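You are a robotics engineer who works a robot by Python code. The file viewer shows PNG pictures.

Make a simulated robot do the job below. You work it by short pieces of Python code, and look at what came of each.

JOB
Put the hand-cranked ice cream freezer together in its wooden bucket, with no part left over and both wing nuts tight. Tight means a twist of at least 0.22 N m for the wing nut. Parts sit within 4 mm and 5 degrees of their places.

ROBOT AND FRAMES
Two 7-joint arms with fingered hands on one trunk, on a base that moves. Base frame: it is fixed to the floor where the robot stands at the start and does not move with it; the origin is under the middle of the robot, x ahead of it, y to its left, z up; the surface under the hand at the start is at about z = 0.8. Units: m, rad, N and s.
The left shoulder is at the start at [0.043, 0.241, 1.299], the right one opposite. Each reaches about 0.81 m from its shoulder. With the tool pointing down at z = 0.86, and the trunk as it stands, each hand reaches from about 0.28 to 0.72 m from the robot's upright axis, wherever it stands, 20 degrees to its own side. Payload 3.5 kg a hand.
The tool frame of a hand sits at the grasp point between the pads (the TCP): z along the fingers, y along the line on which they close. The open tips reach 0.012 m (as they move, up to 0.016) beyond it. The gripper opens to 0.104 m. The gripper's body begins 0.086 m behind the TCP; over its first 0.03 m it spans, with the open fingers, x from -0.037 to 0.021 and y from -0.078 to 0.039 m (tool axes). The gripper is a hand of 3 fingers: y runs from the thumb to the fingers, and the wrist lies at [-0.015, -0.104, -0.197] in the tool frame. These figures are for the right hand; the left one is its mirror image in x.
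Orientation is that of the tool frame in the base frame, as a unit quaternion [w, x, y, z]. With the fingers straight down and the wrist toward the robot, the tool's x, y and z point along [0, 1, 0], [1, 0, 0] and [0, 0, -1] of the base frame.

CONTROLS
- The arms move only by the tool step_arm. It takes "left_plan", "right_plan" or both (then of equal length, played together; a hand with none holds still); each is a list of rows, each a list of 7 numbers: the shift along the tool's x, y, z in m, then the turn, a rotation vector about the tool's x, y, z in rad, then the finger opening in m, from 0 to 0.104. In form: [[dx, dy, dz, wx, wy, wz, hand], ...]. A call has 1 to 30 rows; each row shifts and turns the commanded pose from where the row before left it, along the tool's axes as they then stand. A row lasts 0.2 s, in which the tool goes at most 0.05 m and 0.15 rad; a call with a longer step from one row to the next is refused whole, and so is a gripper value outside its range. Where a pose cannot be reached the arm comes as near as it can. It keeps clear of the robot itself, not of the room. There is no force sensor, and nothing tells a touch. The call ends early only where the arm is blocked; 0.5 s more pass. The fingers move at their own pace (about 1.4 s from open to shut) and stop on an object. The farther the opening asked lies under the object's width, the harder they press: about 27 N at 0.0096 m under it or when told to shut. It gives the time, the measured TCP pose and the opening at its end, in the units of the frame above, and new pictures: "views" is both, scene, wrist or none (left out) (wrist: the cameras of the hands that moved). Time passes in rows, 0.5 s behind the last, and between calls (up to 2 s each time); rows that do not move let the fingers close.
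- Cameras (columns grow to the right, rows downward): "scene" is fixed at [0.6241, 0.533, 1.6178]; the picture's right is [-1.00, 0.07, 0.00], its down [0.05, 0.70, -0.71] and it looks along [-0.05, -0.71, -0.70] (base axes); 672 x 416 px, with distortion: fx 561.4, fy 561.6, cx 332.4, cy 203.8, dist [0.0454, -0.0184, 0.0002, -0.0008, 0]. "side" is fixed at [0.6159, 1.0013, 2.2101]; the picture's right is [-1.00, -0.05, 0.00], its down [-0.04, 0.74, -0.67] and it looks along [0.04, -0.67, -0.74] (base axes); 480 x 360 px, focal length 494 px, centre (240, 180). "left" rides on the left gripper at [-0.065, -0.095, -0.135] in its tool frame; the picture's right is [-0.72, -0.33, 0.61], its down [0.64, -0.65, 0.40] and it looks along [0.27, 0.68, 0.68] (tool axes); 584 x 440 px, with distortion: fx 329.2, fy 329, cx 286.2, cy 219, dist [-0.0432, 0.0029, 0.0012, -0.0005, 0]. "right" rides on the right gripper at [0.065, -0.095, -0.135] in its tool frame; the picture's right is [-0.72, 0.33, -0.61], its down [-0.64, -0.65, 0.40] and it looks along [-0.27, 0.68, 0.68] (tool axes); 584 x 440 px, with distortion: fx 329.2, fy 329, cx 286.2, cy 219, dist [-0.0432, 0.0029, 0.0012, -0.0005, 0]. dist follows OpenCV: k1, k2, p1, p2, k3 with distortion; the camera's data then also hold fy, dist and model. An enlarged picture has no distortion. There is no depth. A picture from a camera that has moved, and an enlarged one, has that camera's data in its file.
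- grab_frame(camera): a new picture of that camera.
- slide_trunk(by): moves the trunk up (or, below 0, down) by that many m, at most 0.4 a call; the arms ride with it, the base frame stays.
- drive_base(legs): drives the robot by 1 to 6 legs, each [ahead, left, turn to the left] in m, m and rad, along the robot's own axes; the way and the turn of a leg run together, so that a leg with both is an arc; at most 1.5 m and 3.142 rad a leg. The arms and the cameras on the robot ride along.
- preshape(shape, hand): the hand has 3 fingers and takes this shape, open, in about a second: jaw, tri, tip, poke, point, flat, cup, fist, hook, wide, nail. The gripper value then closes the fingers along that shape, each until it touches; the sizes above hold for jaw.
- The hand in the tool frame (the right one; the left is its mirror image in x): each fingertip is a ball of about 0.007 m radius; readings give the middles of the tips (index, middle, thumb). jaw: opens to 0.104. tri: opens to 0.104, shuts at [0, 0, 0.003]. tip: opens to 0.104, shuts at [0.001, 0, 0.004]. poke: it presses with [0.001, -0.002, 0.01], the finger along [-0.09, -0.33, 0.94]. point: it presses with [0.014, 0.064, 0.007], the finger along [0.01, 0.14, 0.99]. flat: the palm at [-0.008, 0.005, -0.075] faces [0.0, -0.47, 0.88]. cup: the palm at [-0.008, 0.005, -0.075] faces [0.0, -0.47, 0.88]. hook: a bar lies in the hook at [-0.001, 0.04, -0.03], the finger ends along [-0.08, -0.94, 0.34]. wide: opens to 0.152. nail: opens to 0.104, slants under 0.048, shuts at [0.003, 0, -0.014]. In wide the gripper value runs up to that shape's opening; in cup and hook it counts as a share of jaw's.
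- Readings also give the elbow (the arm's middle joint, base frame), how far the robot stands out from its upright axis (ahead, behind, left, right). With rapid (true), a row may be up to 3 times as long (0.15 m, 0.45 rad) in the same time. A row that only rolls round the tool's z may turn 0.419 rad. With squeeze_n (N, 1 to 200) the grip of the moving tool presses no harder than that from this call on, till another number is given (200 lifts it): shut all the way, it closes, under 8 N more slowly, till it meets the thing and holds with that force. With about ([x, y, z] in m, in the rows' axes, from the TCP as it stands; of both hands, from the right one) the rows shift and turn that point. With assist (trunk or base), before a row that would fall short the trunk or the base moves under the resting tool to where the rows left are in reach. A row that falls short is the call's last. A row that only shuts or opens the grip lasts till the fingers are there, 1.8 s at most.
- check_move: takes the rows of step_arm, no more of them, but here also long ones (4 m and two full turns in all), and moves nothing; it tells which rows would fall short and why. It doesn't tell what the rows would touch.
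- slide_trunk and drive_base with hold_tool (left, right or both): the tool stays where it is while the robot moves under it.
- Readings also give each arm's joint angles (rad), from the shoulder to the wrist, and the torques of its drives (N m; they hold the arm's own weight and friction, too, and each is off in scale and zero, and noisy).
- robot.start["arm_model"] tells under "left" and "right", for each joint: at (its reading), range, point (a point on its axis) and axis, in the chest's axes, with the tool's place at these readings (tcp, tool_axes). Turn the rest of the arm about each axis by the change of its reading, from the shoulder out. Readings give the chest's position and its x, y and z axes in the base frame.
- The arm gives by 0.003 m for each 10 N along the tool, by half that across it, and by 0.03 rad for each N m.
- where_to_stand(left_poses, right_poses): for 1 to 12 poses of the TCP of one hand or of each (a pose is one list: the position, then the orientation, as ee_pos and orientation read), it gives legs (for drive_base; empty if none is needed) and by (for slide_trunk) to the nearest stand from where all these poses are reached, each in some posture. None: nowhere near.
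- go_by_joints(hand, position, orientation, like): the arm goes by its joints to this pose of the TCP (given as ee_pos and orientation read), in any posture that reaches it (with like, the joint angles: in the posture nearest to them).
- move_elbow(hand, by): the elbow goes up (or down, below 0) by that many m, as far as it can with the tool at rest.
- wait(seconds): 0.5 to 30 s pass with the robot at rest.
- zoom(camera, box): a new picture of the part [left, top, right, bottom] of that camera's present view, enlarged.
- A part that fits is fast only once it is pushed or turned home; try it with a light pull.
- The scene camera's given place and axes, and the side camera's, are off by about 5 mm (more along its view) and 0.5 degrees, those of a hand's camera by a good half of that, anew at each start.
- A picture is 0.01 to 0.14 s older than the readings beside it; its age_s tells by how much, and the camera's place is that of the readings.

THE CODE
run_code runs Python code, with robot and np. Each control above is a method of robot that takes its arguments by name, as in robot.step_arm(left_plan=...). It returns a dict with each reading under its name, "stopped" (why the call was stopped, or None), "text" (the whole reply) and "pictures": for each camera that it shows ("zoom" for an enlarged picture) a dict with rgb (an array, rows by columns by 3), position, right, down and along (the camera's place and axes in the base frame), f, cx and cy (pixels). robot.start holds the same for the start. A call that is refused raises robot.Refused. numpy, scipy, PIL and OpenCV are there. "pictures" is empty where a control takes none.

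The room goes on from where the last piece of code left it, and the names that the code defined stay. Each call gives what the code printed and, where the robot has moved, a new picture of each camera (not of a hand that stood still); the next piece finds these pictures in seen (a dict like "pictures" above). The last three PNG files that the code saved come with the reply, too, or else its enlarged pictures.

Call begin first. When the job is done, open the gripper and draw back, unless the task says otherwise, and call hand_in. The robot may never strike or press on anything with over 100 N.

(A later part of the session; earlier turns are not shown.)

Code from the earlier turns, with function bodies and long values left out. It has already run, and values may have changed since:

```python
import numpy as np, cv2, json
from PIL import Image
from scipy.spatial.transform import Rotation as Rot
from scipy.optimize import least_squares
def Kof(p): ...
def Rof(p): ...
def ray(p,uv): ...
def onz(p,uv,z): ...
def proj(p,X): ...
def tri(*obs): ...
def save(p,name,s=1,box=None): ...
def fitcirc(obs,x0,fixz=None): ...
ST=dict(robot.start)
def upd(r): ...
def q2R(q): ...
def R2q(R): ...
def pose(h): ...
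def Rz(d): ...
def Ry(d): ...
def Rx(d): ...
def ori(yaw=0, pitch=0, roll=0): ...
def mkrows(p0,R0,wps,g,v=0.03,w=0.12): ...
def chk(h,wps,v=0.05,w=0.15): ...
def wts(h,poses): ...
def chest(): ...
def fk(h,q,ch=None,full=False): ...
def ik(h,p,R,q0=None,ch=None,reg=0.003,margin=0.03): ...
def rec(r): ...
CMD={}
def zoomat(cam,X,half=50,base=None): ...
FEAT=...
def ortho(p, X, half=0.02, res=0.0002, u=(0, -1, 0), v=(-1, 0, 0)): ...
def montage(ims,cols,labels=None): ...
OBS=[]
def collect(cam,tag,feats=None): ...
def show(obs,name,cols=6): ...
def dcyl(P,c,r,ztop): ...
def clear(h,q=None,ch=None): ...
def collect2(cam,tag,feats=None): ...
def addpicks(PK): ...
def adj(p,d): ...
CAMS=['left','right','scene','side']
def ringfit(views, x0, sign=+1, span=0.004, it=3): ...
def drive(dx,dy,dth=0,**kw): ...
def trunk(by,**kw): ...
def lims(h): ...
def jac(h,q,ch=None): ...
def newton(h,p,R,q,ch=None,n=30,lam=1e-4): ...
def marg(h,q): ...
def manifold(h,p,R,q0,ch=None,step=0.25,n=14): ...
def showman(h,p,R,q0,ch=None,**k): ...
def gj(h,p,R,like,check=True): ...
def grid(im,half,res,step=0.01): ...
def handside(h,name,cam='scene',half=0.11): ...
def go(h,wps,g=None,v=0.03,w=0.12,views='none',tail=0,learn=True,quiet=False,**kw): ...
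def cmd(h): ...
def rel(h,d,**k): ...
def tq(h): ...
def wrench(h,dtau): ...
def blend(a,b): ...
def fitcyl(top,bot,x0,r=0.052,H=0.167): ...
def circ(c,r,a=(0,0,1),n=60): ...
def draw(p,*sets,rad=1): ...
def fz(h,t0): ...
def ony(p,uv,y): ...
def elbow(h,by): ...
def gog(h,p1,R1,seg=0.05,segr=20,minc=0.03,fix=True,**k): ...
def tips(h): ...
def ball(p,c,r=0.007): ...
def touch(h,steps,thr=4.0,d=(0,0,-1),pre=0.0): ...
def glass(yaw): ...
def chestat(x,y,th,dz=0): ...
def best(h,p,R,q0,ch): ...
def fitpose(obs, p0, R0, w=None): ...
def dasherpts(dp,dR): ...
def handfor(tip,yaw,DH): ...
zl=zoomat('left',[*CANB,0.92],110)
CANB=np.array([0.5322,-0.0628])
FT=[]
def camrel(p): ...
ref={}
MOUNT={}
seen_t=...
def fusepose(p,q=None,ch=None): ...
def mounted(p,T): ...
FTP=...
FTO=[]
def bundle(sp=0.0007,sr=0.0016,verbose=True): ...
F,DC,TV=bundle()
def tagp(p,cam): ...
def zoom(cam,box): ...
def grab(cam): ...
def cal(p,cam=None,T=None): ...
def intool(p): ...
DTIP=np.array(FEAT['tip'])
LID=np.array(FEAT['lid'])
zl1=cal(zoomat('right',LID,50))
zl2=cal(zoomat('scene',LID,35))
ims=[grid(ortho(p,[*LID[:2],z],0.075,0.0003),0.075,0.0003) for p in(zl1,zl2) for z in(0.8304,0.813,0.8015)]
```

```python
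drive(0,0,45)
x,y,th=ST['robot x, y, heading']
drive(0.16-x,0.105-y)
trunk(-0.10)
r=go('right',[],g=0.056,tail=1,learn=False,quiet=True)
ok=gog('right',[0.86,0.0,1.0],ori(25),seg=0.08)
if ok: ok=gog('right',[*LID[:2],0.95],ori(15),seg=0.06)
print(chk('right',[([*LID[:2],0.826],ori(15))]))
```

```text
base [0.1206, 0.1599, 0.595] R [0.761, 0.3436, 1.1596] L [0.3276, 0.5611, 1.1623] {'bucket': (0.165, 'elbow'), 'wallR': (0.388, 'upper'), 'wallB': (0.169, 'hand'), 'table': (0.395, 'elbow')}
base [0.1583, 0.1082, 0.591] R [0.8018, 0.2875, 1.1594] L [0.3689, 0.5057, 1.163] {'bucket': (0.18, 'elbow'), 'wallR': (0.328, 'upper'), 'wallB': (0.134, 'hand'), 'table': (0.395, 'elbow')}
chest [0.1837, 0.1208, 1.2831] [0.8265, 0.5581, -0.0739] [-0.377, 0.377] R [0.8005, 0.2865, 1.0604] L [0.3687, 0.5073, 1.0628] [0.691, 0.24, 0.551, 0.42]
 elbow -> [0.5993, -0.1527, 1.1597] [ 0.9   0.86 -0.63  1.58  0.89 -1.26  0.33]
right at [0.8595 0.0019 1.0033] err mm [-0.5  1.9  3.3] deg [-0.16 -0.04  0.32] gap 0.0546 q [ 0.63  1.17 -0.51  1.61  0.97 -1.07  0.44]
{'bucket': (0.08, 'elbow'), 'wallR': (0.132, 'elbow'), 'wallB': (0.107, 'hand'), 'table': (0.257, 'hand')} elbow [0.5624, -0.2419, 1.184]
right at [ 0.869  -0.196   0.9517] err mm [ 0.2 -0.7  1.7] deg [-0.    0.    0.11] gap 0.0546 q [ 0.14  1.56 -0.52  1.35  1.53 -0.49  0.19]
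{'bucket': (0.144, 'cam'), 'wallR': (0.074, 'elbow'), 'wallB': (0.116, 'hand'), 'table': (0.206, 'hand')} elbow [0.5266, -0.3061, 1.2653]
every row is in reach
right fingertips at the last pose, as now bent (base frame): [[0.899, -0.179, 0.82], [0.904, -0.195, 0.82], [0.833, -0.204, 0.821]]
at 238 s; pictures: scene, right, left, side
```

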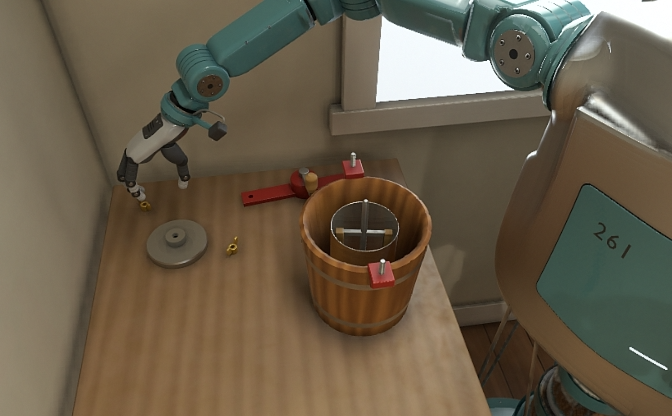

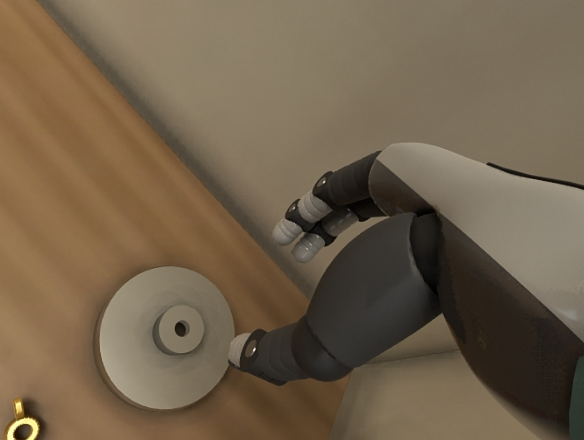

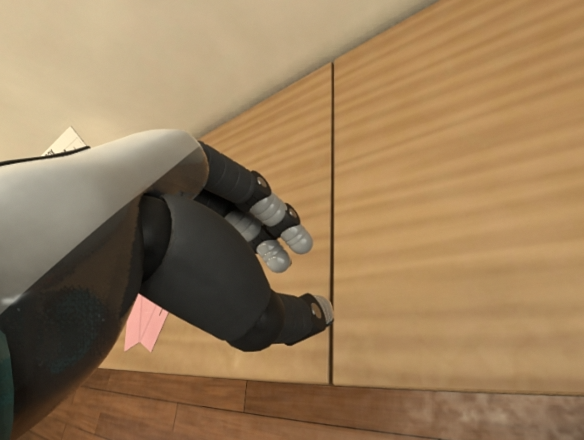

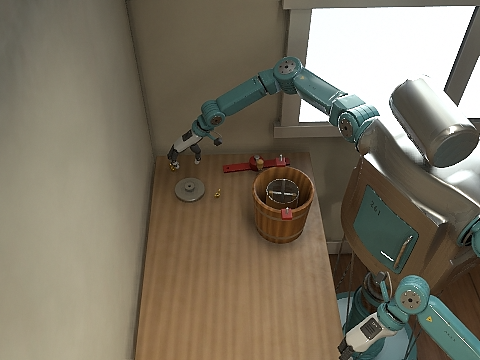

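```python
ok=gog('right',[*LID[:2],0.85],ori(15),seg=0.035,v=0.02)
r=go('right',[([*LID[:2],0.836],ori(15))],v=0.007);print(clear('right'))
zr=cal(zoomat('right',LID,80));zs=cal(zoomat('scene',LID,35))
save(montage([draw(p,circ(LID,0.018),np.vstack([ball(p,c) for c in tips('right')])) for p in(zr,zs)],2),'v.png')
```

```text
right at [ 0.8682 -0.1943  0.85  ] err mm [-0.6  1.   0. ] deg [-0.    0.    0.11] gap 0.0546 q [ 0.23  1.24 -0.53  1.1   1.42 -0.46  0.02]
{'bucket': (0.078, 'fore'), 'wallR': (0.099, 'elbow'), 'wallB': (0.116, 'hand'), 'table': (0.105, 'hand')} elbow [0.5255, -0.2762, 1.1737]
right at [ 0.8687 -0.1959  0.8353] err mm [-0.1 -0.6 -0.7] deg [0.   0.   0.11] gap 0.0546 q [ 0.24  1.2  -0.53  1.05  1.42 -0.45 -0.04]
{'bucket': (0.066, 'fore'), 'wallR': (0.106, 'elbow'), 'wallB': (0.116, 'hand'), 'table': (0.09, 'hand')}
at 242 s; pictures: scene, right, side, v.png
```

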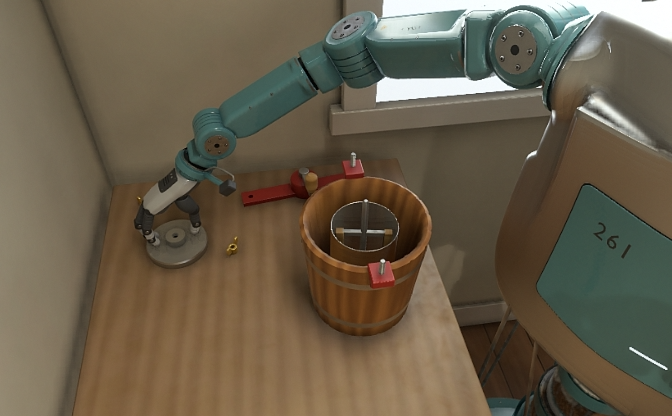

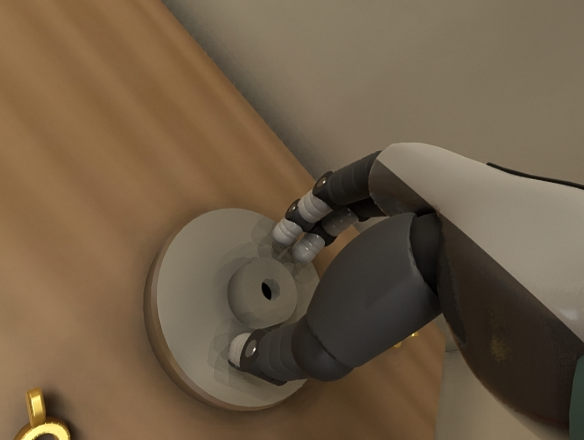

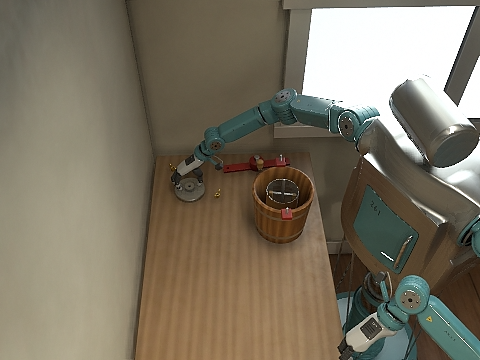

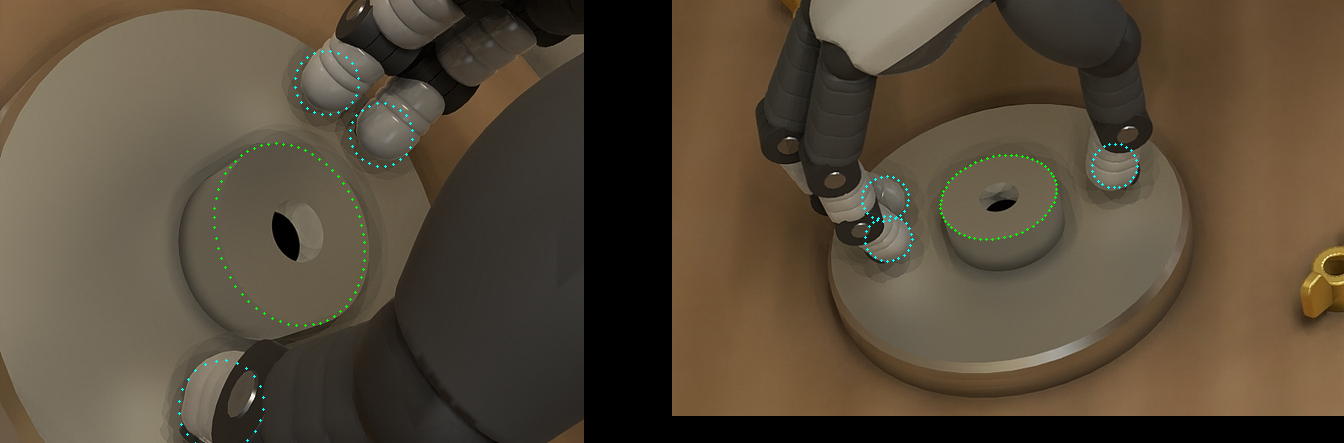

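```python
touch('right',[0.004,0.002,0.002],3.0)
r=go('right',[],g=0.0,tail=3,learn=False,squeeze_n=12);print(ST['right_fingertips'])
a0=grab('right')
r=rel('right',[0,0,0.02],v=0.007,learn=False);print(ST['right_fingertips'])
a1=grab('right');zs=zoomat('scene',LID+[0,0,0.02],35)
save(montage([blend(a0,a1),zs['rgb']],2),'v.png')
```

```text
[ 0.8688 -0.1954  0.8319] [ 0.8684 -0.1963  0.8325] [ 0.6  0.1 -0.8] 0.0546
[ 0.8688 -0.1954  0.8299] [ 0.8693 -0.195   0.8283] [ 3.4  0.4 -3.2] 0.0546
[ 0.8688 -0.1954  0.8279] [ 0.8697 -0.1956  0.8269] [ 0.5 -0.2 -0.7] 0.0546
right at [ 0.8695 -0.1954  0.8269] err mm [ 0.7  0.  -1. ] deg [0.   0.   0.09] gap 0.0273 q [ 0.26  1.17 -0.53  1.02  1.43 -0.45 -0.07]
[[0.009, 0.0207, 0.0041], [-0.0079, 0.0196, 0.0044], [-0.0005, -0.0218, 0.0023]]
right at [ 0.8681 -0.1953  0.849 ] err mm [-0.7  0.1  1.1] deg [-0.07 -0.09  0.09] gap 0.027 q [ 0.22  1.24 -0.52  1.1   1.4  -0.46  0.02]
[[0.009, 0.0207, 0.0041], [-0.0079, 0.0196, 0.0044], [-0.0005, -0.0218, 0.0023]]
at 247 s; pictures: scene, right, side, v.png
```

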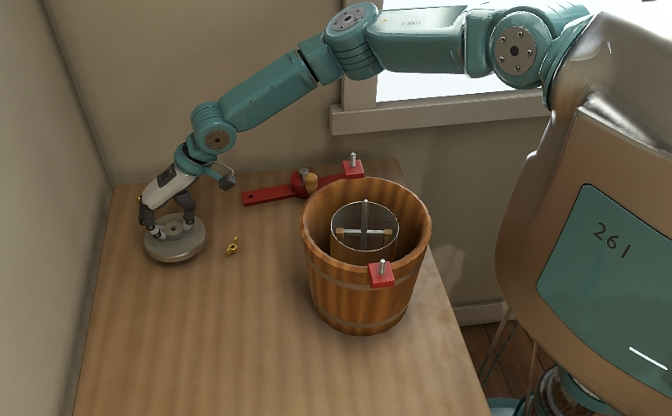

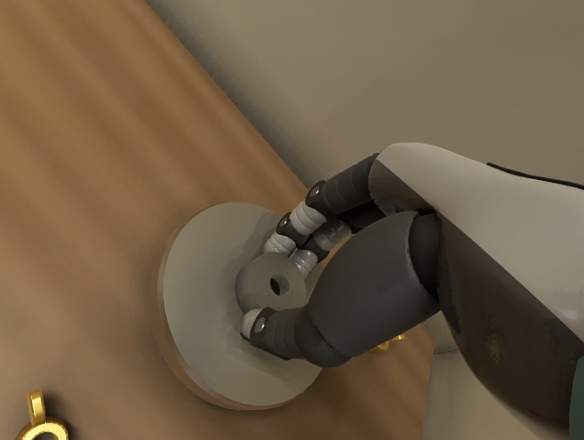

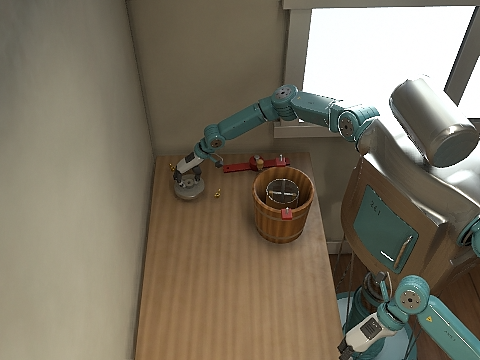

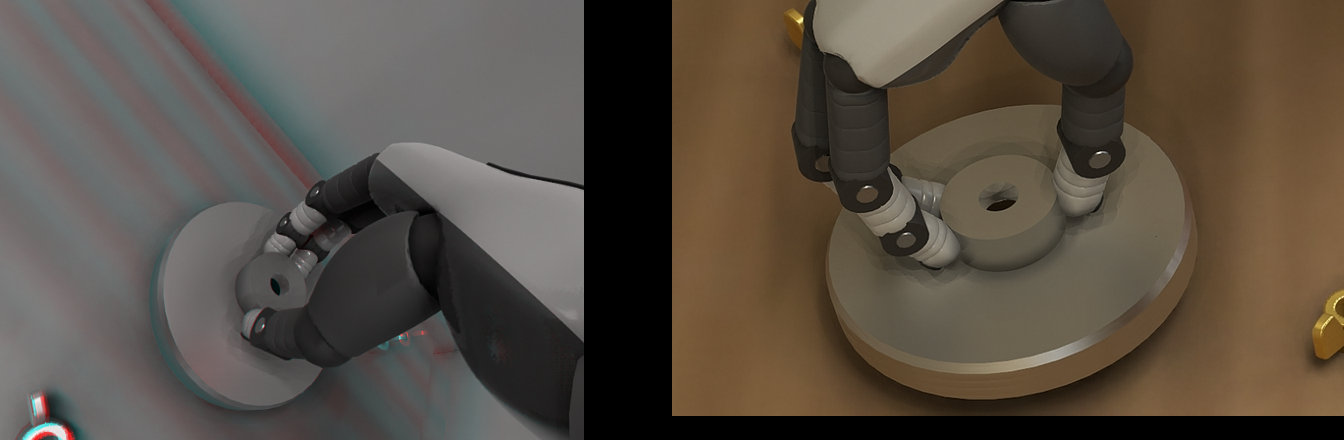

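```python
ok=gog('right',[0.86,-0.15,0.97],ori(15),seg=0.07)
trunk(0.11)
ok=gog('right',[0.82,0.08,1.09],ori(25),seg=0.08)
if ok:
    x,y,th=ST['robot x, y, heading'];drive(0.04-x,0.15-y,15-np.degrees(th))
print(ST['right_joint angles'],ST['right_finger_gap'])
print(chk('right',[([*CANB,1.08],ori(5)),([*CANB,0.995],ori(5))]))
```

```text
right at [ 0.858  -0.1501  0.972 ] err mm [-2.  -0.1  2. ] deg [-0.07 -0.09  0.11] gap 0.027 q [ 0.17  1.58 -0.48  1.53  1.29 -0.58  0.48]
{'bucket': (0.137, 'cam'), 'wallR': (0.073, 'elbow'), 'wallB': (0.123, 'hand'), 'table': (0.227, 'hand')} elbow [0.5261, -0.3031, 1.2742]
chest [0.1704, 0.1126, 1.3903] [0.8284, 0.5594, -0.0272] [-0.487, 0.267] R [0.8598, -0.1497, 1.0787] L [0.3691, 0.5066, 1.1708] [0.489, 0.24, 0.528, 0.64]
right at [0.82   0.0788 1.0921] err mm [ 0.  -1.2  2.1] deg [ 0.19 -0.12  0.07] gap 0.0269 q [ 0.65  0.95 -0.57  1.66  0.74 -1.2   0.6 ]
{'bucket': (0.143, 'elbow'), 'wallR': (0.173, 'elbow'), 'wallB': (0.14, 'hand'), 'table': (0.345, 'hand')} elbow [0.5583, -0.1986, 1.2501]
base [0.0414, 0.1527, 0.253] R [0.6533, -0.0972, 1.0922] L [0.368, 0.4564, 1.1727] {'bucket': (0.144, 'hand'), 'wallR': (0.12, 'elbow'), 'wallB': (0.324, 'hand'), 'table': (0.347, 'hand')}
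[0.649, 0.951, -0.567, 1.663, 0.738, -1.197, 0.597] 0.0265
every row is in reach
right fingertips at the last pose, as now bent (base frame): [[0.553, -0.052, 0.991], [0.553, -0.07, 0.991], [0.511, -0.065, 0.992]]
at 256 s; pictures: scene, right, left, side
```

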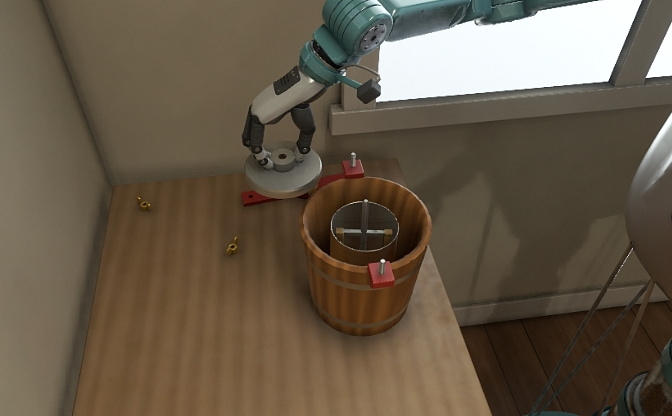

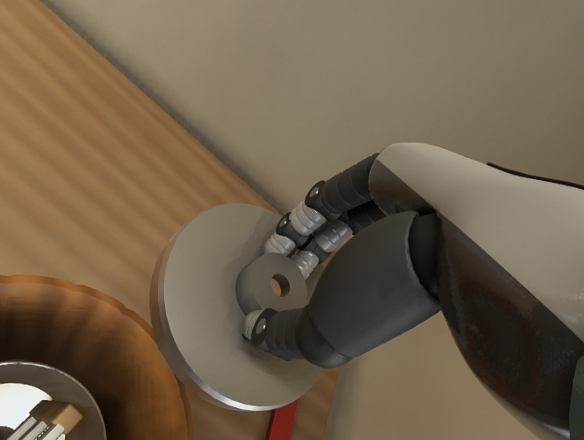

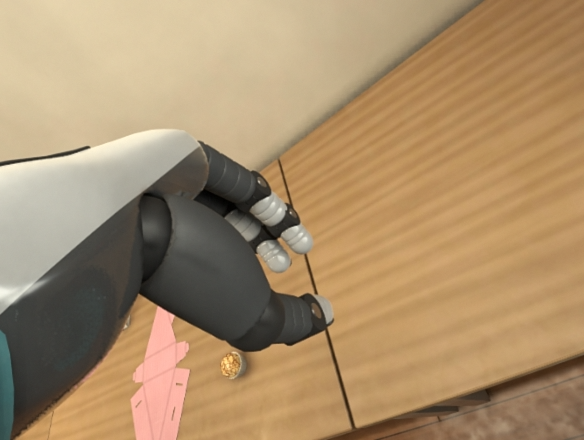

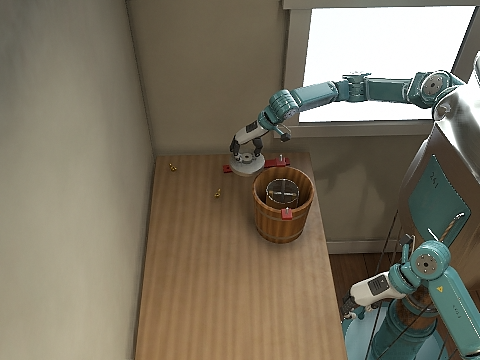

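```python
ok=gog('right',[DTIP[0],DTIP[1],1.075],ori(5),seg=0.05)
P,R=pose('right');H0=P+[0,0,0.003]
zr=cal(zoomat('right',H0-[0,0,0.012],120));zs=cal(zoomat('scene',H0-[0,0,0.03],45));zd=cal(zoomat('side',H0-[0,0,0.03],30))
ims=[grid(ortho(p,H0,0.025,0.000125),0.025,0.000125,0.005) for p in(zr,zs,zd)]+[grid(ortho(p,H0-[0,0,0.015],0.07,0.00035),0.07,0.00035) for p in(zr,zs,zd)]
save(montage(ims,3),'m.png');print(H0,zr['T'][0],cmd('right')[0])
save(montage([zr['rgb'],zs['rgb']],2),'v.png')
```

```text
right at [ 0.5291 -0.0756  1.0765] err mm [-0.8  0.5  1.5] deg [-0.   -0.    0.11] gap 0.0265 q [ 0.29  1.16 -0.5   2.19  0.6  -1.25  1.  ]
{'bucket': (0.123, 'hand'), 'wallR': (0.073, 'elbow'), 'wallB': (0.446, 'hand'), 'table': (0.33, 'hand')} elbow [0.2577, -0.3234, 1.2705]
[ 0.5291 -0.0756  1.0795] [ 0.5292 -0.0761  1.0758] [ 0.5297 -0.076   1.0754]
at 259 s; pictures: scene, right, side, m.png, v.png
```

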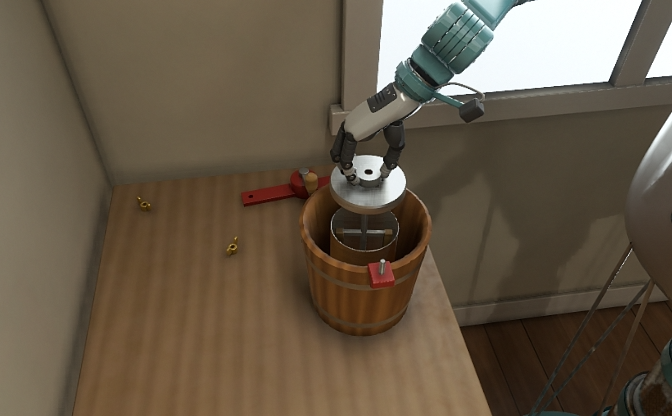

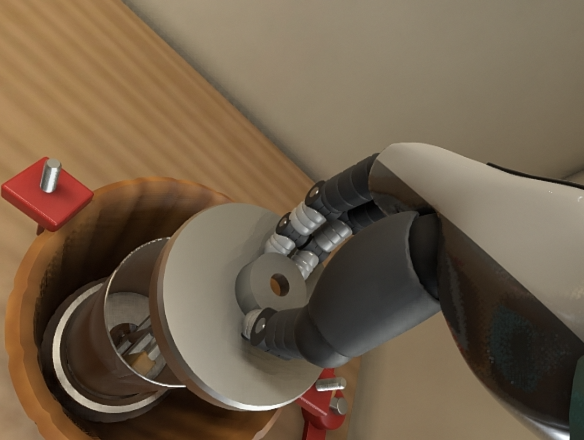

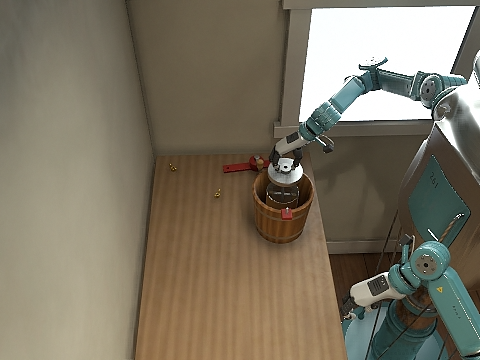

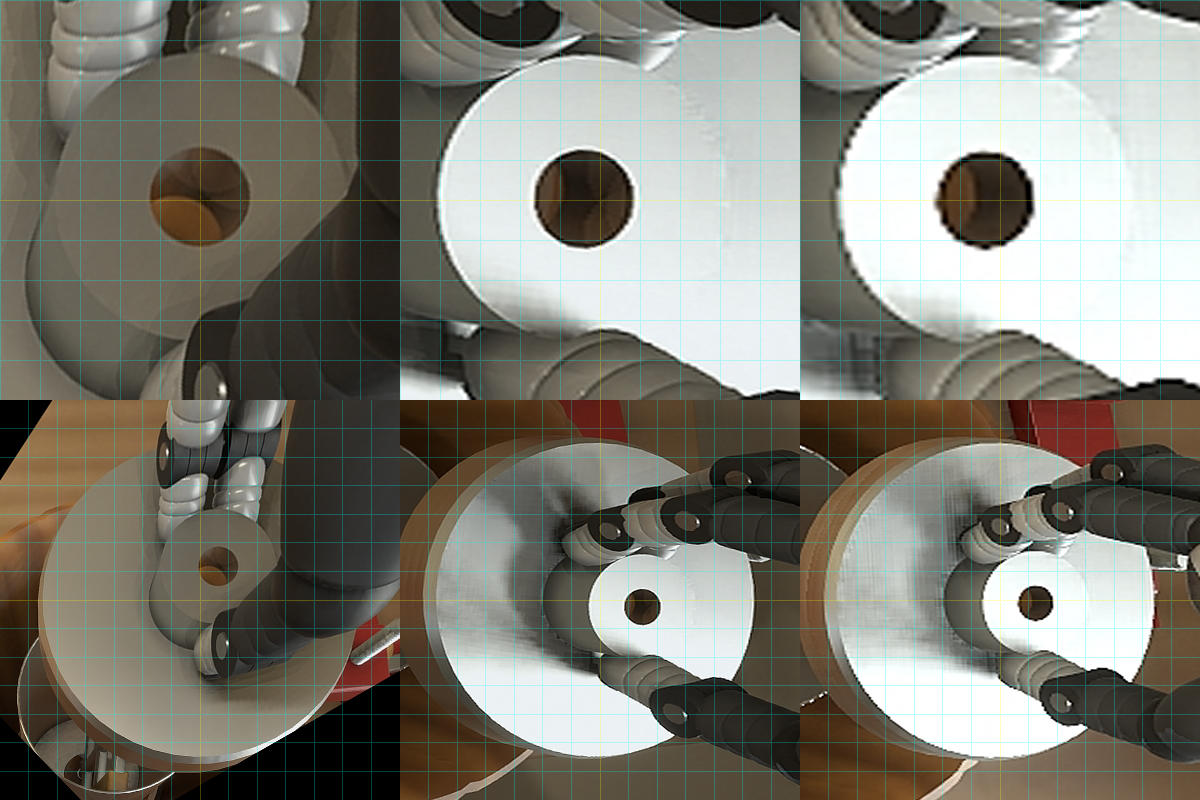

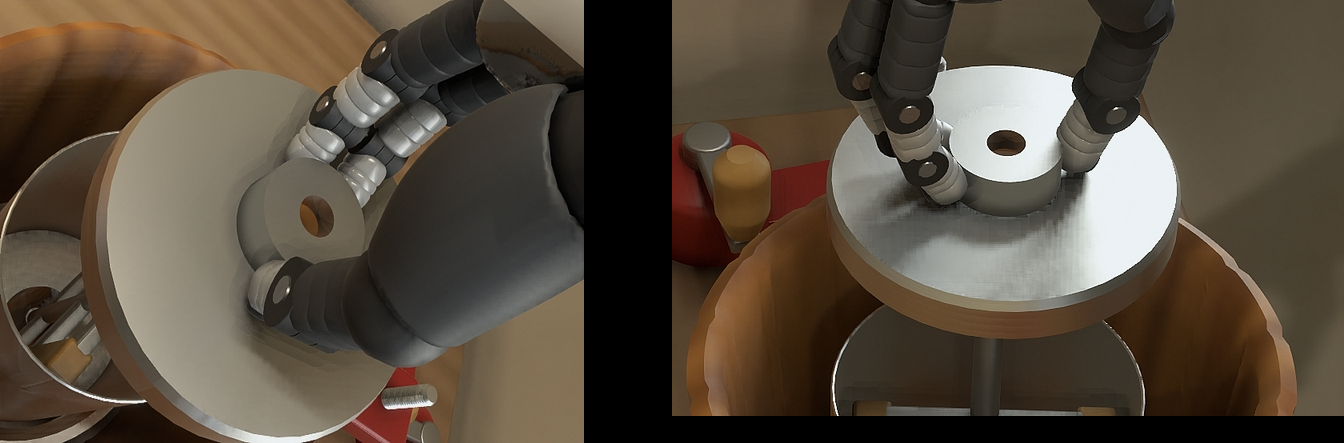

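```python
r=rel('right',[0,-0.0005,-0.025],v=0.01,learn=False)
touch('right',[0.012,0.008,0.005,0.005,0.004],4.0)
P,R=pose('right');H0=P+[0,0,0.003]
zr=cal(zoomat('right',H0-[0,0,0.012],120));zs=cal(zoomat('scene',H0-[0,0,0.02],45))
save(montage([zr['rgb'],zs['rgb']],2),'v.png')
```

```text
right at [ 0.5289 -0.0765  1.0488] err mm [-0.8 -0.  -1.6] deg [-0.   -0.    0.08] gap 0.0265 q [ 0.25  1.13 -0.53  2.14  0.53 -1.2   1.  ]
[ 0.5297 -0.0765  1.0384] [ 0.5285 -0.0753  1.0377] [ 0.7 -0.2 -0.2] 0.0265
[ 0.5297 -0.0765  1.0304] [ 0.5292 -0.0764  1.029 ] [ 0.4 -0.2 -0.2] 0.0261
[ 0.5297 -0.0765  1.0254] [ 0.5288 -0.0764  1.025 ] [ 0.7  0.  -0.2] 0.026
[ 0.5297 -0.0765  1.0204] [ 0.5292 -0.0759  1.0186] [ 1.4 -0.  -0.7] 0.0261
[ 0.5297 -0.0765  1.0164] [ 0.5286 -0.0758  1.0157] [ 1.2  0.  -0.4] 0.0261
at 264 s; pictures: scene, right, side, v.png
```

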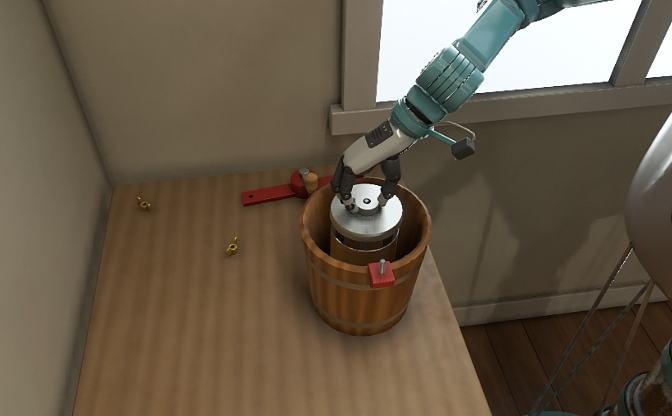

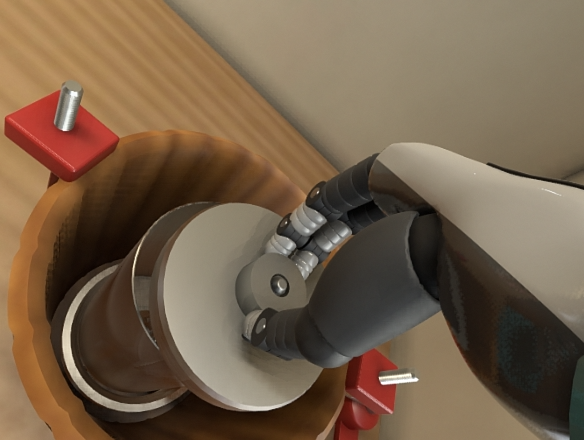

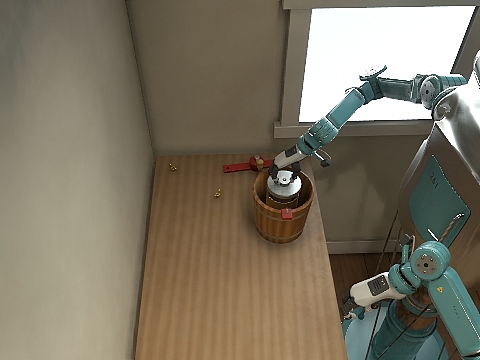

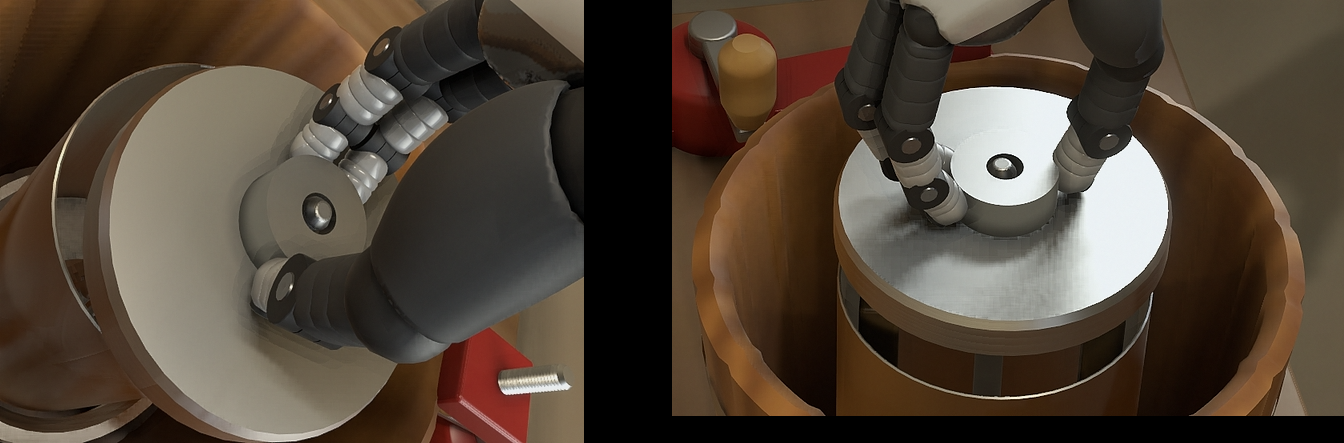

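```python
print(ringfit([zr,zs],[0.5315,-0.062,0.979,0.0525],span=0.002))
print(ringfit([cal(zl),cal(zoomat('side',[*CANB,0.97],34)),zs],[0.5315,-0.062,0.979,0.0525],span=0.002))
CANB=np.array([0.5315,-0.0618])
p,R=cmd('right')
r=go('right',[([CANB[0]+0.0002,CANB[1]-0.0004,p[2]],R)],v=0.005,learn=False)
r=rel('right',[0,0,-0.006],v=0.003,learn=False)
P,R=pose('right');H0=P+[0,0,0.0025]
zr=cal(zoomat('right',H0-[0,0,0.02],130));zs=cal(zoomat('scene',H0-[0,0,0.02],45))
ims=[grid(ortho(p,[*CANB,H0[2]],0.025,0.000125),0.025,0.000125,0.005) for p in(zr,zs)];print(H0)
save(montage(ims,3),'m.png')
save(montage([draw(p,circ([*CANB,0.979],0.0526)) for p in(zr,zs)],2),'v.png')
```

```text
(array([ 0.532 , -0.0598,  0.9812,  0.0525]), [26, 35], np.float64(9.864727276964053e-05))
(array([ 0.5321, -0.0609,  0.9802,  0.0528]), [66, 35, 36], np.float64(0.00022380628888724052))
right at [ 0.5318 -0.0622  1.016 ] err mm [ 0.1  0.  -0.4] deg [0.15 0.17 0.08] gap 0.026 q [ 0.24  1.03 -0.58  2.07  0.44 -1.18  0.99]
right at [ 0.5315 -0.062   1.0102] err mm [-0.2  0.2 -0.2] deg [0.16 0.01 0.16] gap 0.026 q [ 0.24  1.02 -0.58  2.06  0.42 -1.16  0.99]
[ 0.5315 -0.062   1.0127]
at 266 s; pictures: scene, right, side, m.png, v.png
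```

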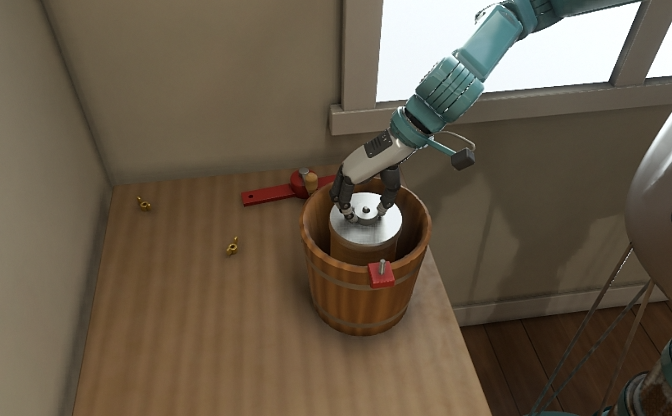

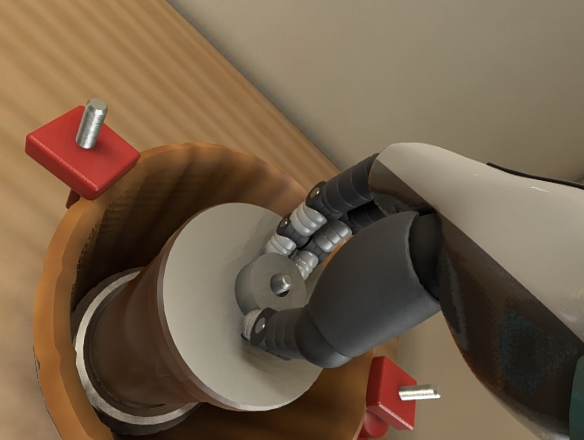

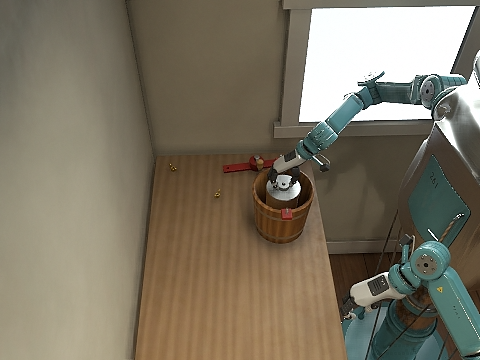

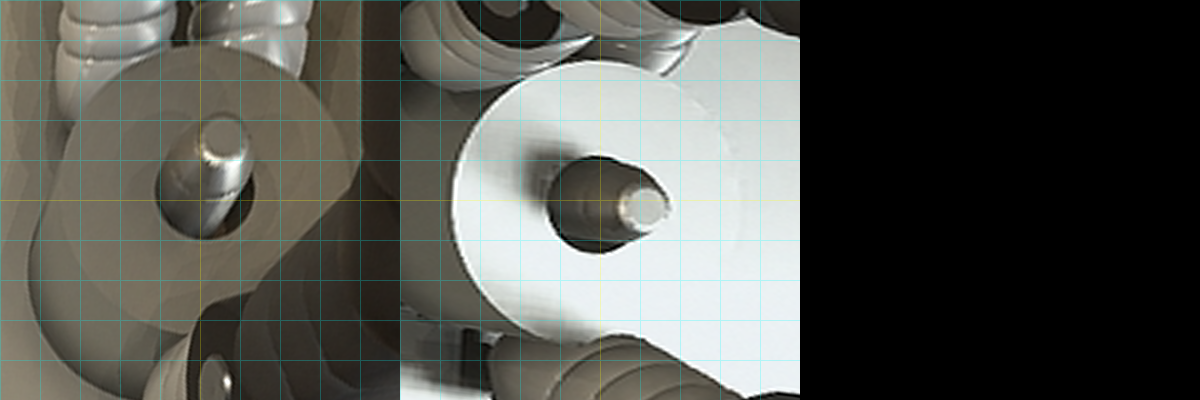

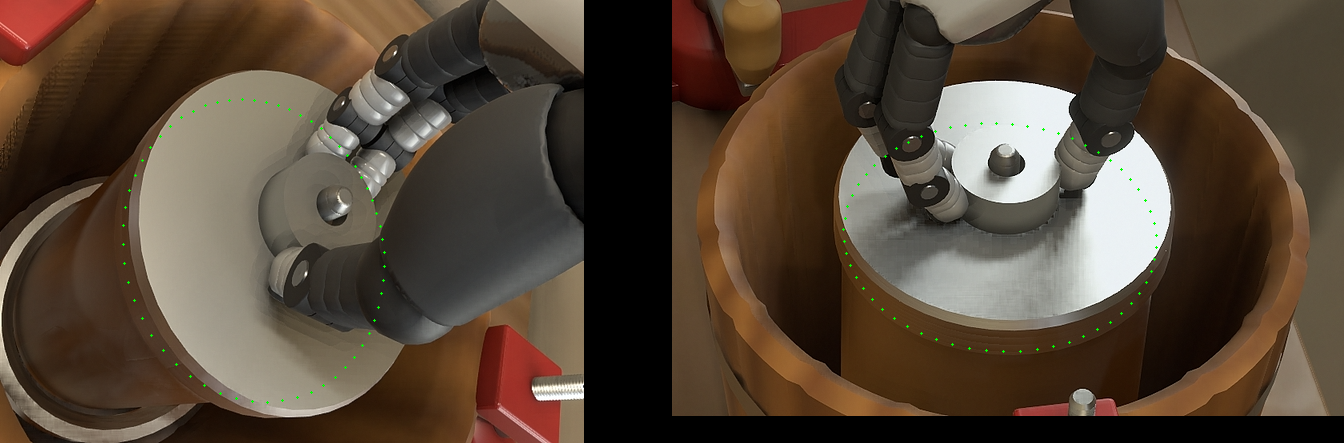

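```python
r=rel('right',[0.0007,0.0008,-0.001],v=0.003,learn=False)
touch('right',[0.002]*9,4.0)
P,R=pose('right');H0=P+[0,0,0.0025]
zr=cal(zoomat('right',H0-[0,0,0.02],130));zs=cal(zoomat('scene',H0-[0,0,0.02],45))
save(montage([draw(p,circ([0.532,-0.0607,0.980],0.0526)) for p in(zr,zs)],2),'v.png')
```

```text
right at [ 0.5335 -0.0618  1.009 ] err mm [ 1.1 -0.4 -0.4] deg [0.16 0.01 0.08] gap 0.026 q [ 0.24  1.02 -0.59  2.05  0.42 -1.16  0.99]
[ 0.5324 -0.0614  1.0074] [ 0.533  -0.0618  1.0067] [ 1.4  0.4 -0.2] 0.026
[ 0.5324 -0.0614  1.0054] [ 0.5323 -0.0612  1.0048] [ 1.5  0.6 -0.1] 0.026
[ 0.5324 -0.0614  1.0034] [ 0.5326 -0.0613  1.0038] [ 3.4  2.  -2.5] 0.026
[ 0.5324 -0.0614  1.0014] [ 0.5319 -0.0608  1.0021] [ 2.8  0.8 -1.3] 0.026
[ 0.5324 -0.0614  0.9994] [ 0.5326 -0.0609  1.    ] [1.1 0.3 0.2] 0.026
[ 0.5324 -0.0614  0.9974] [ 0.531  -0.0605  0.9973] [1.3 0.3 0. ] 0.026
[ 0.5324 -0.0614  0.9954] [ 0.5323 -0.0598  0.9968] [ 0.9 -0.4  3.4] 0.026
[ 0.5324 -0.0614  0.9934] [ 0.5323 -0.0597  0.9967] [ 1.  -0.7  6.2] 0.026
at 270 s; pictures: scene, right, side, v.png
```

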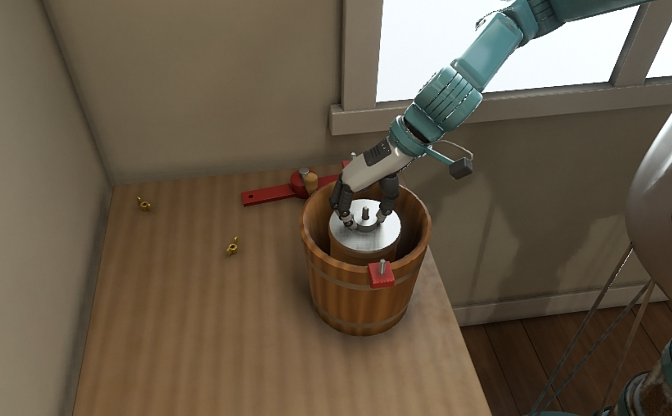

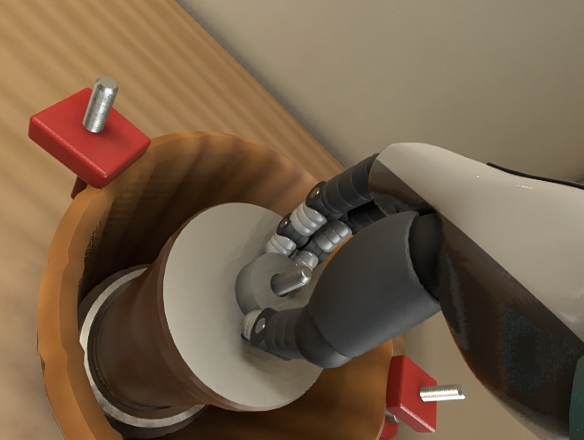

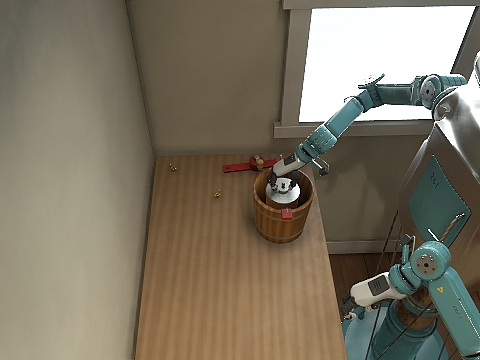

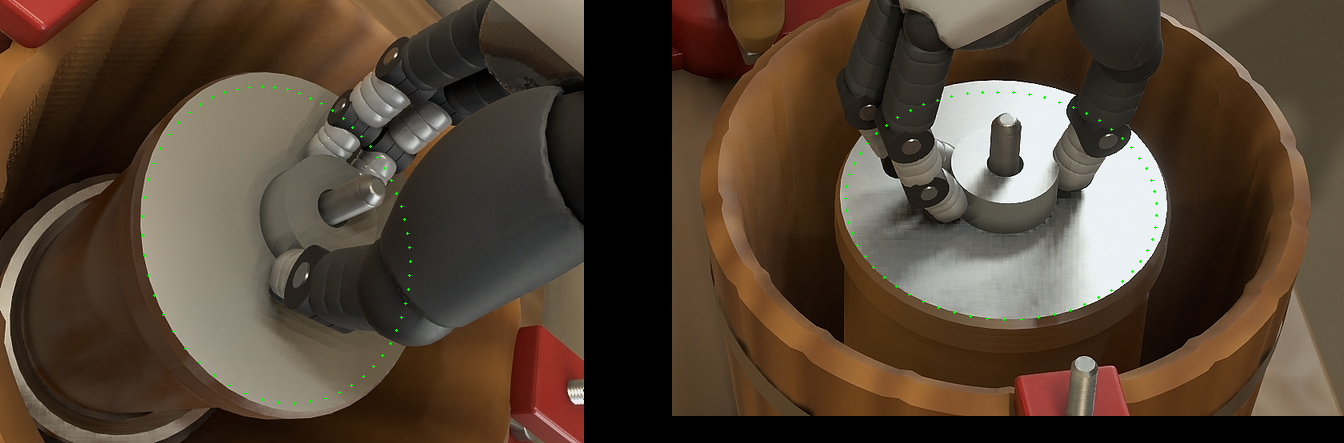

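```python
t0=tq('right')
r=rel('right',[0,0,-0.004],v=0.002,learn=False);print(fz('right',t0))
r=rel('right',[0,0,0.0065],v=0.003,learn=False)
r=go('right',[],g=0.056,tail=2,learn=False)
r=rel('right',[0,0,0.06],v=0.015,learn=False)
CMD['right']=None
ok=gog('right',[0.61,-0.14,1.10],ori(0,-10),seg=0.06)
FEAT['tip2']=[0.532,-0.061,1.019];FEAT['hub']=[0.532,-0.061,0.999]
def collect2(cam,tag,feats=None):
    o=collect(cam,tag,feats)
    if cam in MOUNT:
        for x in o: x['raw']=x['p'];x['p']=mounted(x['p'],fusepose(x['p']))
    return o
def show(obs,name,cols=6):
    Image.fromarray(montage([ortho(adj(o['p'],DC[o['cam']]),FEAT[o['feat']],0.02,0.00025) for o in obs],cols,[f"{[id(x) for x in OBS].index(id(o))} {o['tag']} {o['feat']}" for o in obs])).save(name)
def addpicks(PK):
    for i,(a,b) in PK.items():
        o=OBS[i];X=np.array(FEAT[o['feat']])+np.array([-(b-79.5),-(a-79.5),0])*0.00025
        o['uv']=proj(adj(o['p'],DC[o['cam']]),X)
fs=['tip2','hub','studL','studR','holeF','holeN','cap','nut1']
o=collect2('right','R7',fs)+collect2('scene','S3',fs[:4])+collect2('side','D3',fs[:4])
show(o,'m.png',7)
```

```text
right at [ 0.5327 -0.0603  0.9973] err mm [0.3 1.1 7.9] deg [0.24 0.09 0.08] gap 0.0262 q [ 0.23  0.99 -0.6   2.01  0.39 -1.13  0.98]
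[-0.5763 -1.5867  8.3002]
right at [ 0.5327 -0.0604  0.9976] err mm [0.3 1.  1.7] deg [0.24 0.09 0.08] gap 0.0262 q [ 0.23  1.   -0.6   2.02  0.39 -1.14  0.99]
right at [ 0.5325 -0.0609  0.9963] err mm [0.1 0.5 0.4] deg [0.24 0.09 0.16] gap 0.0496 q [ 0.22  1.   -0.59  2.02  0.39 -1.13  0.99]
right at [ 0.5312 -0.0619  1.0569] err mm [-1.2 -0.5  1. ] deg [0.24 0.09 0.16] gap 0.0562 q [ 0.3   1.08 -0.55  2.15  0.52 -1.26  0.99]
right at [ 0.6128 -0.1391  1.1   ] err mm [2.8 0.9 0. ] deg [ 0.09 -0.18  0.07] gap 0.0562 q [ 0.62  1.04 -0.51  1.7   0.88 -1.38  0.62]
{'bucket': (0.136, 'hand'), 'wallR': (0.1, 'elbow'), 'wallB': (0.35, 'hand'), 'table': (0.356, 'hand')} elbow [0.3056, -0.2932, 1.2715]
at 277 s; pictures: scene, right, side, m.png
```

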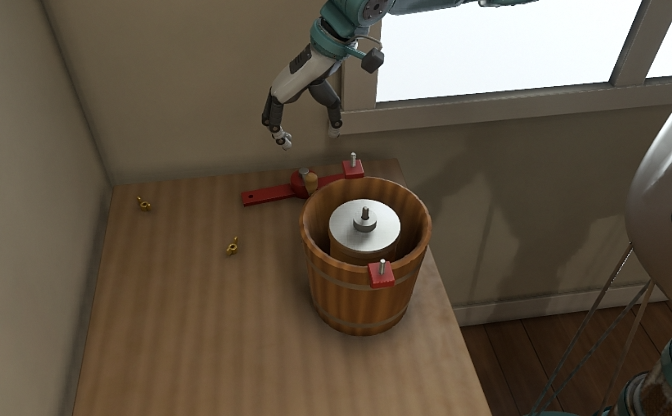

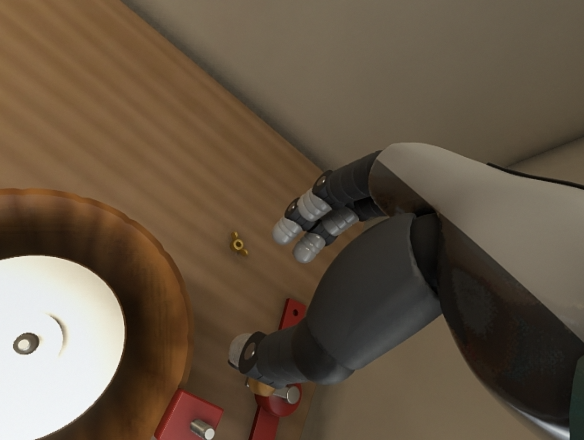

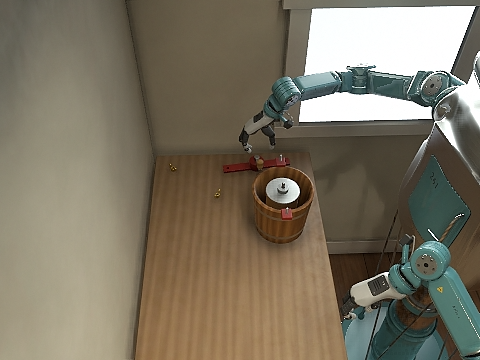

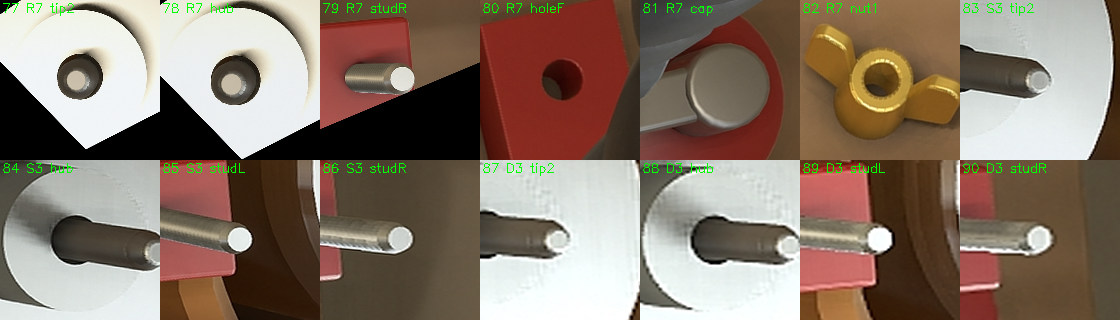

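```python
addpicks({77:(76,80),78:(76,78),79:(82,78),80:(82,80),82:(81,77),83:(78,80),84:(76,80),85:(79,79),86:(80,79),87:(78,80),88:(76,80),89:(80,80),90:(79,78)})
HC=np.array([0.6233,-0.339])
zs=cal(zoomat('scene',[*HC,0.84],35));zd=cal(zoomat('side',[*HC,0.84],30))
ok=gog('right',[0.70,-0.24,1.06],ori(-5,-15),seg=0.06)
zr=cal(zoomat('right',[*HC,0.84],60))
sets=[circ([*HC,z],0.031,n=40) for z in(0.8015,0.8105,0.825)]
save(montage([draw(p,*sets) for p in(zs,zd,zr)],2),'v.png',1.3)
```

```text
right at [ 0.6982 -0.243   1.0587] err mm [-1.8 -3.  -1.3] deg [-0.05 -0.19 -0.31] gap 0.0561 q [ 0.96  0.82 -0.56  0.8   0.88 -1.23  0.1 ]
{'bucket': (0.156, 'hand'), 'wallR': (0.13, 'wrist'), 'wallB': (0.264, 'hand'), 'table': (0.316, 'hand')} elbow [0.3671, -0.2307, 1.2824]
at 280 s; pictures: scene, right, side, v.png
```

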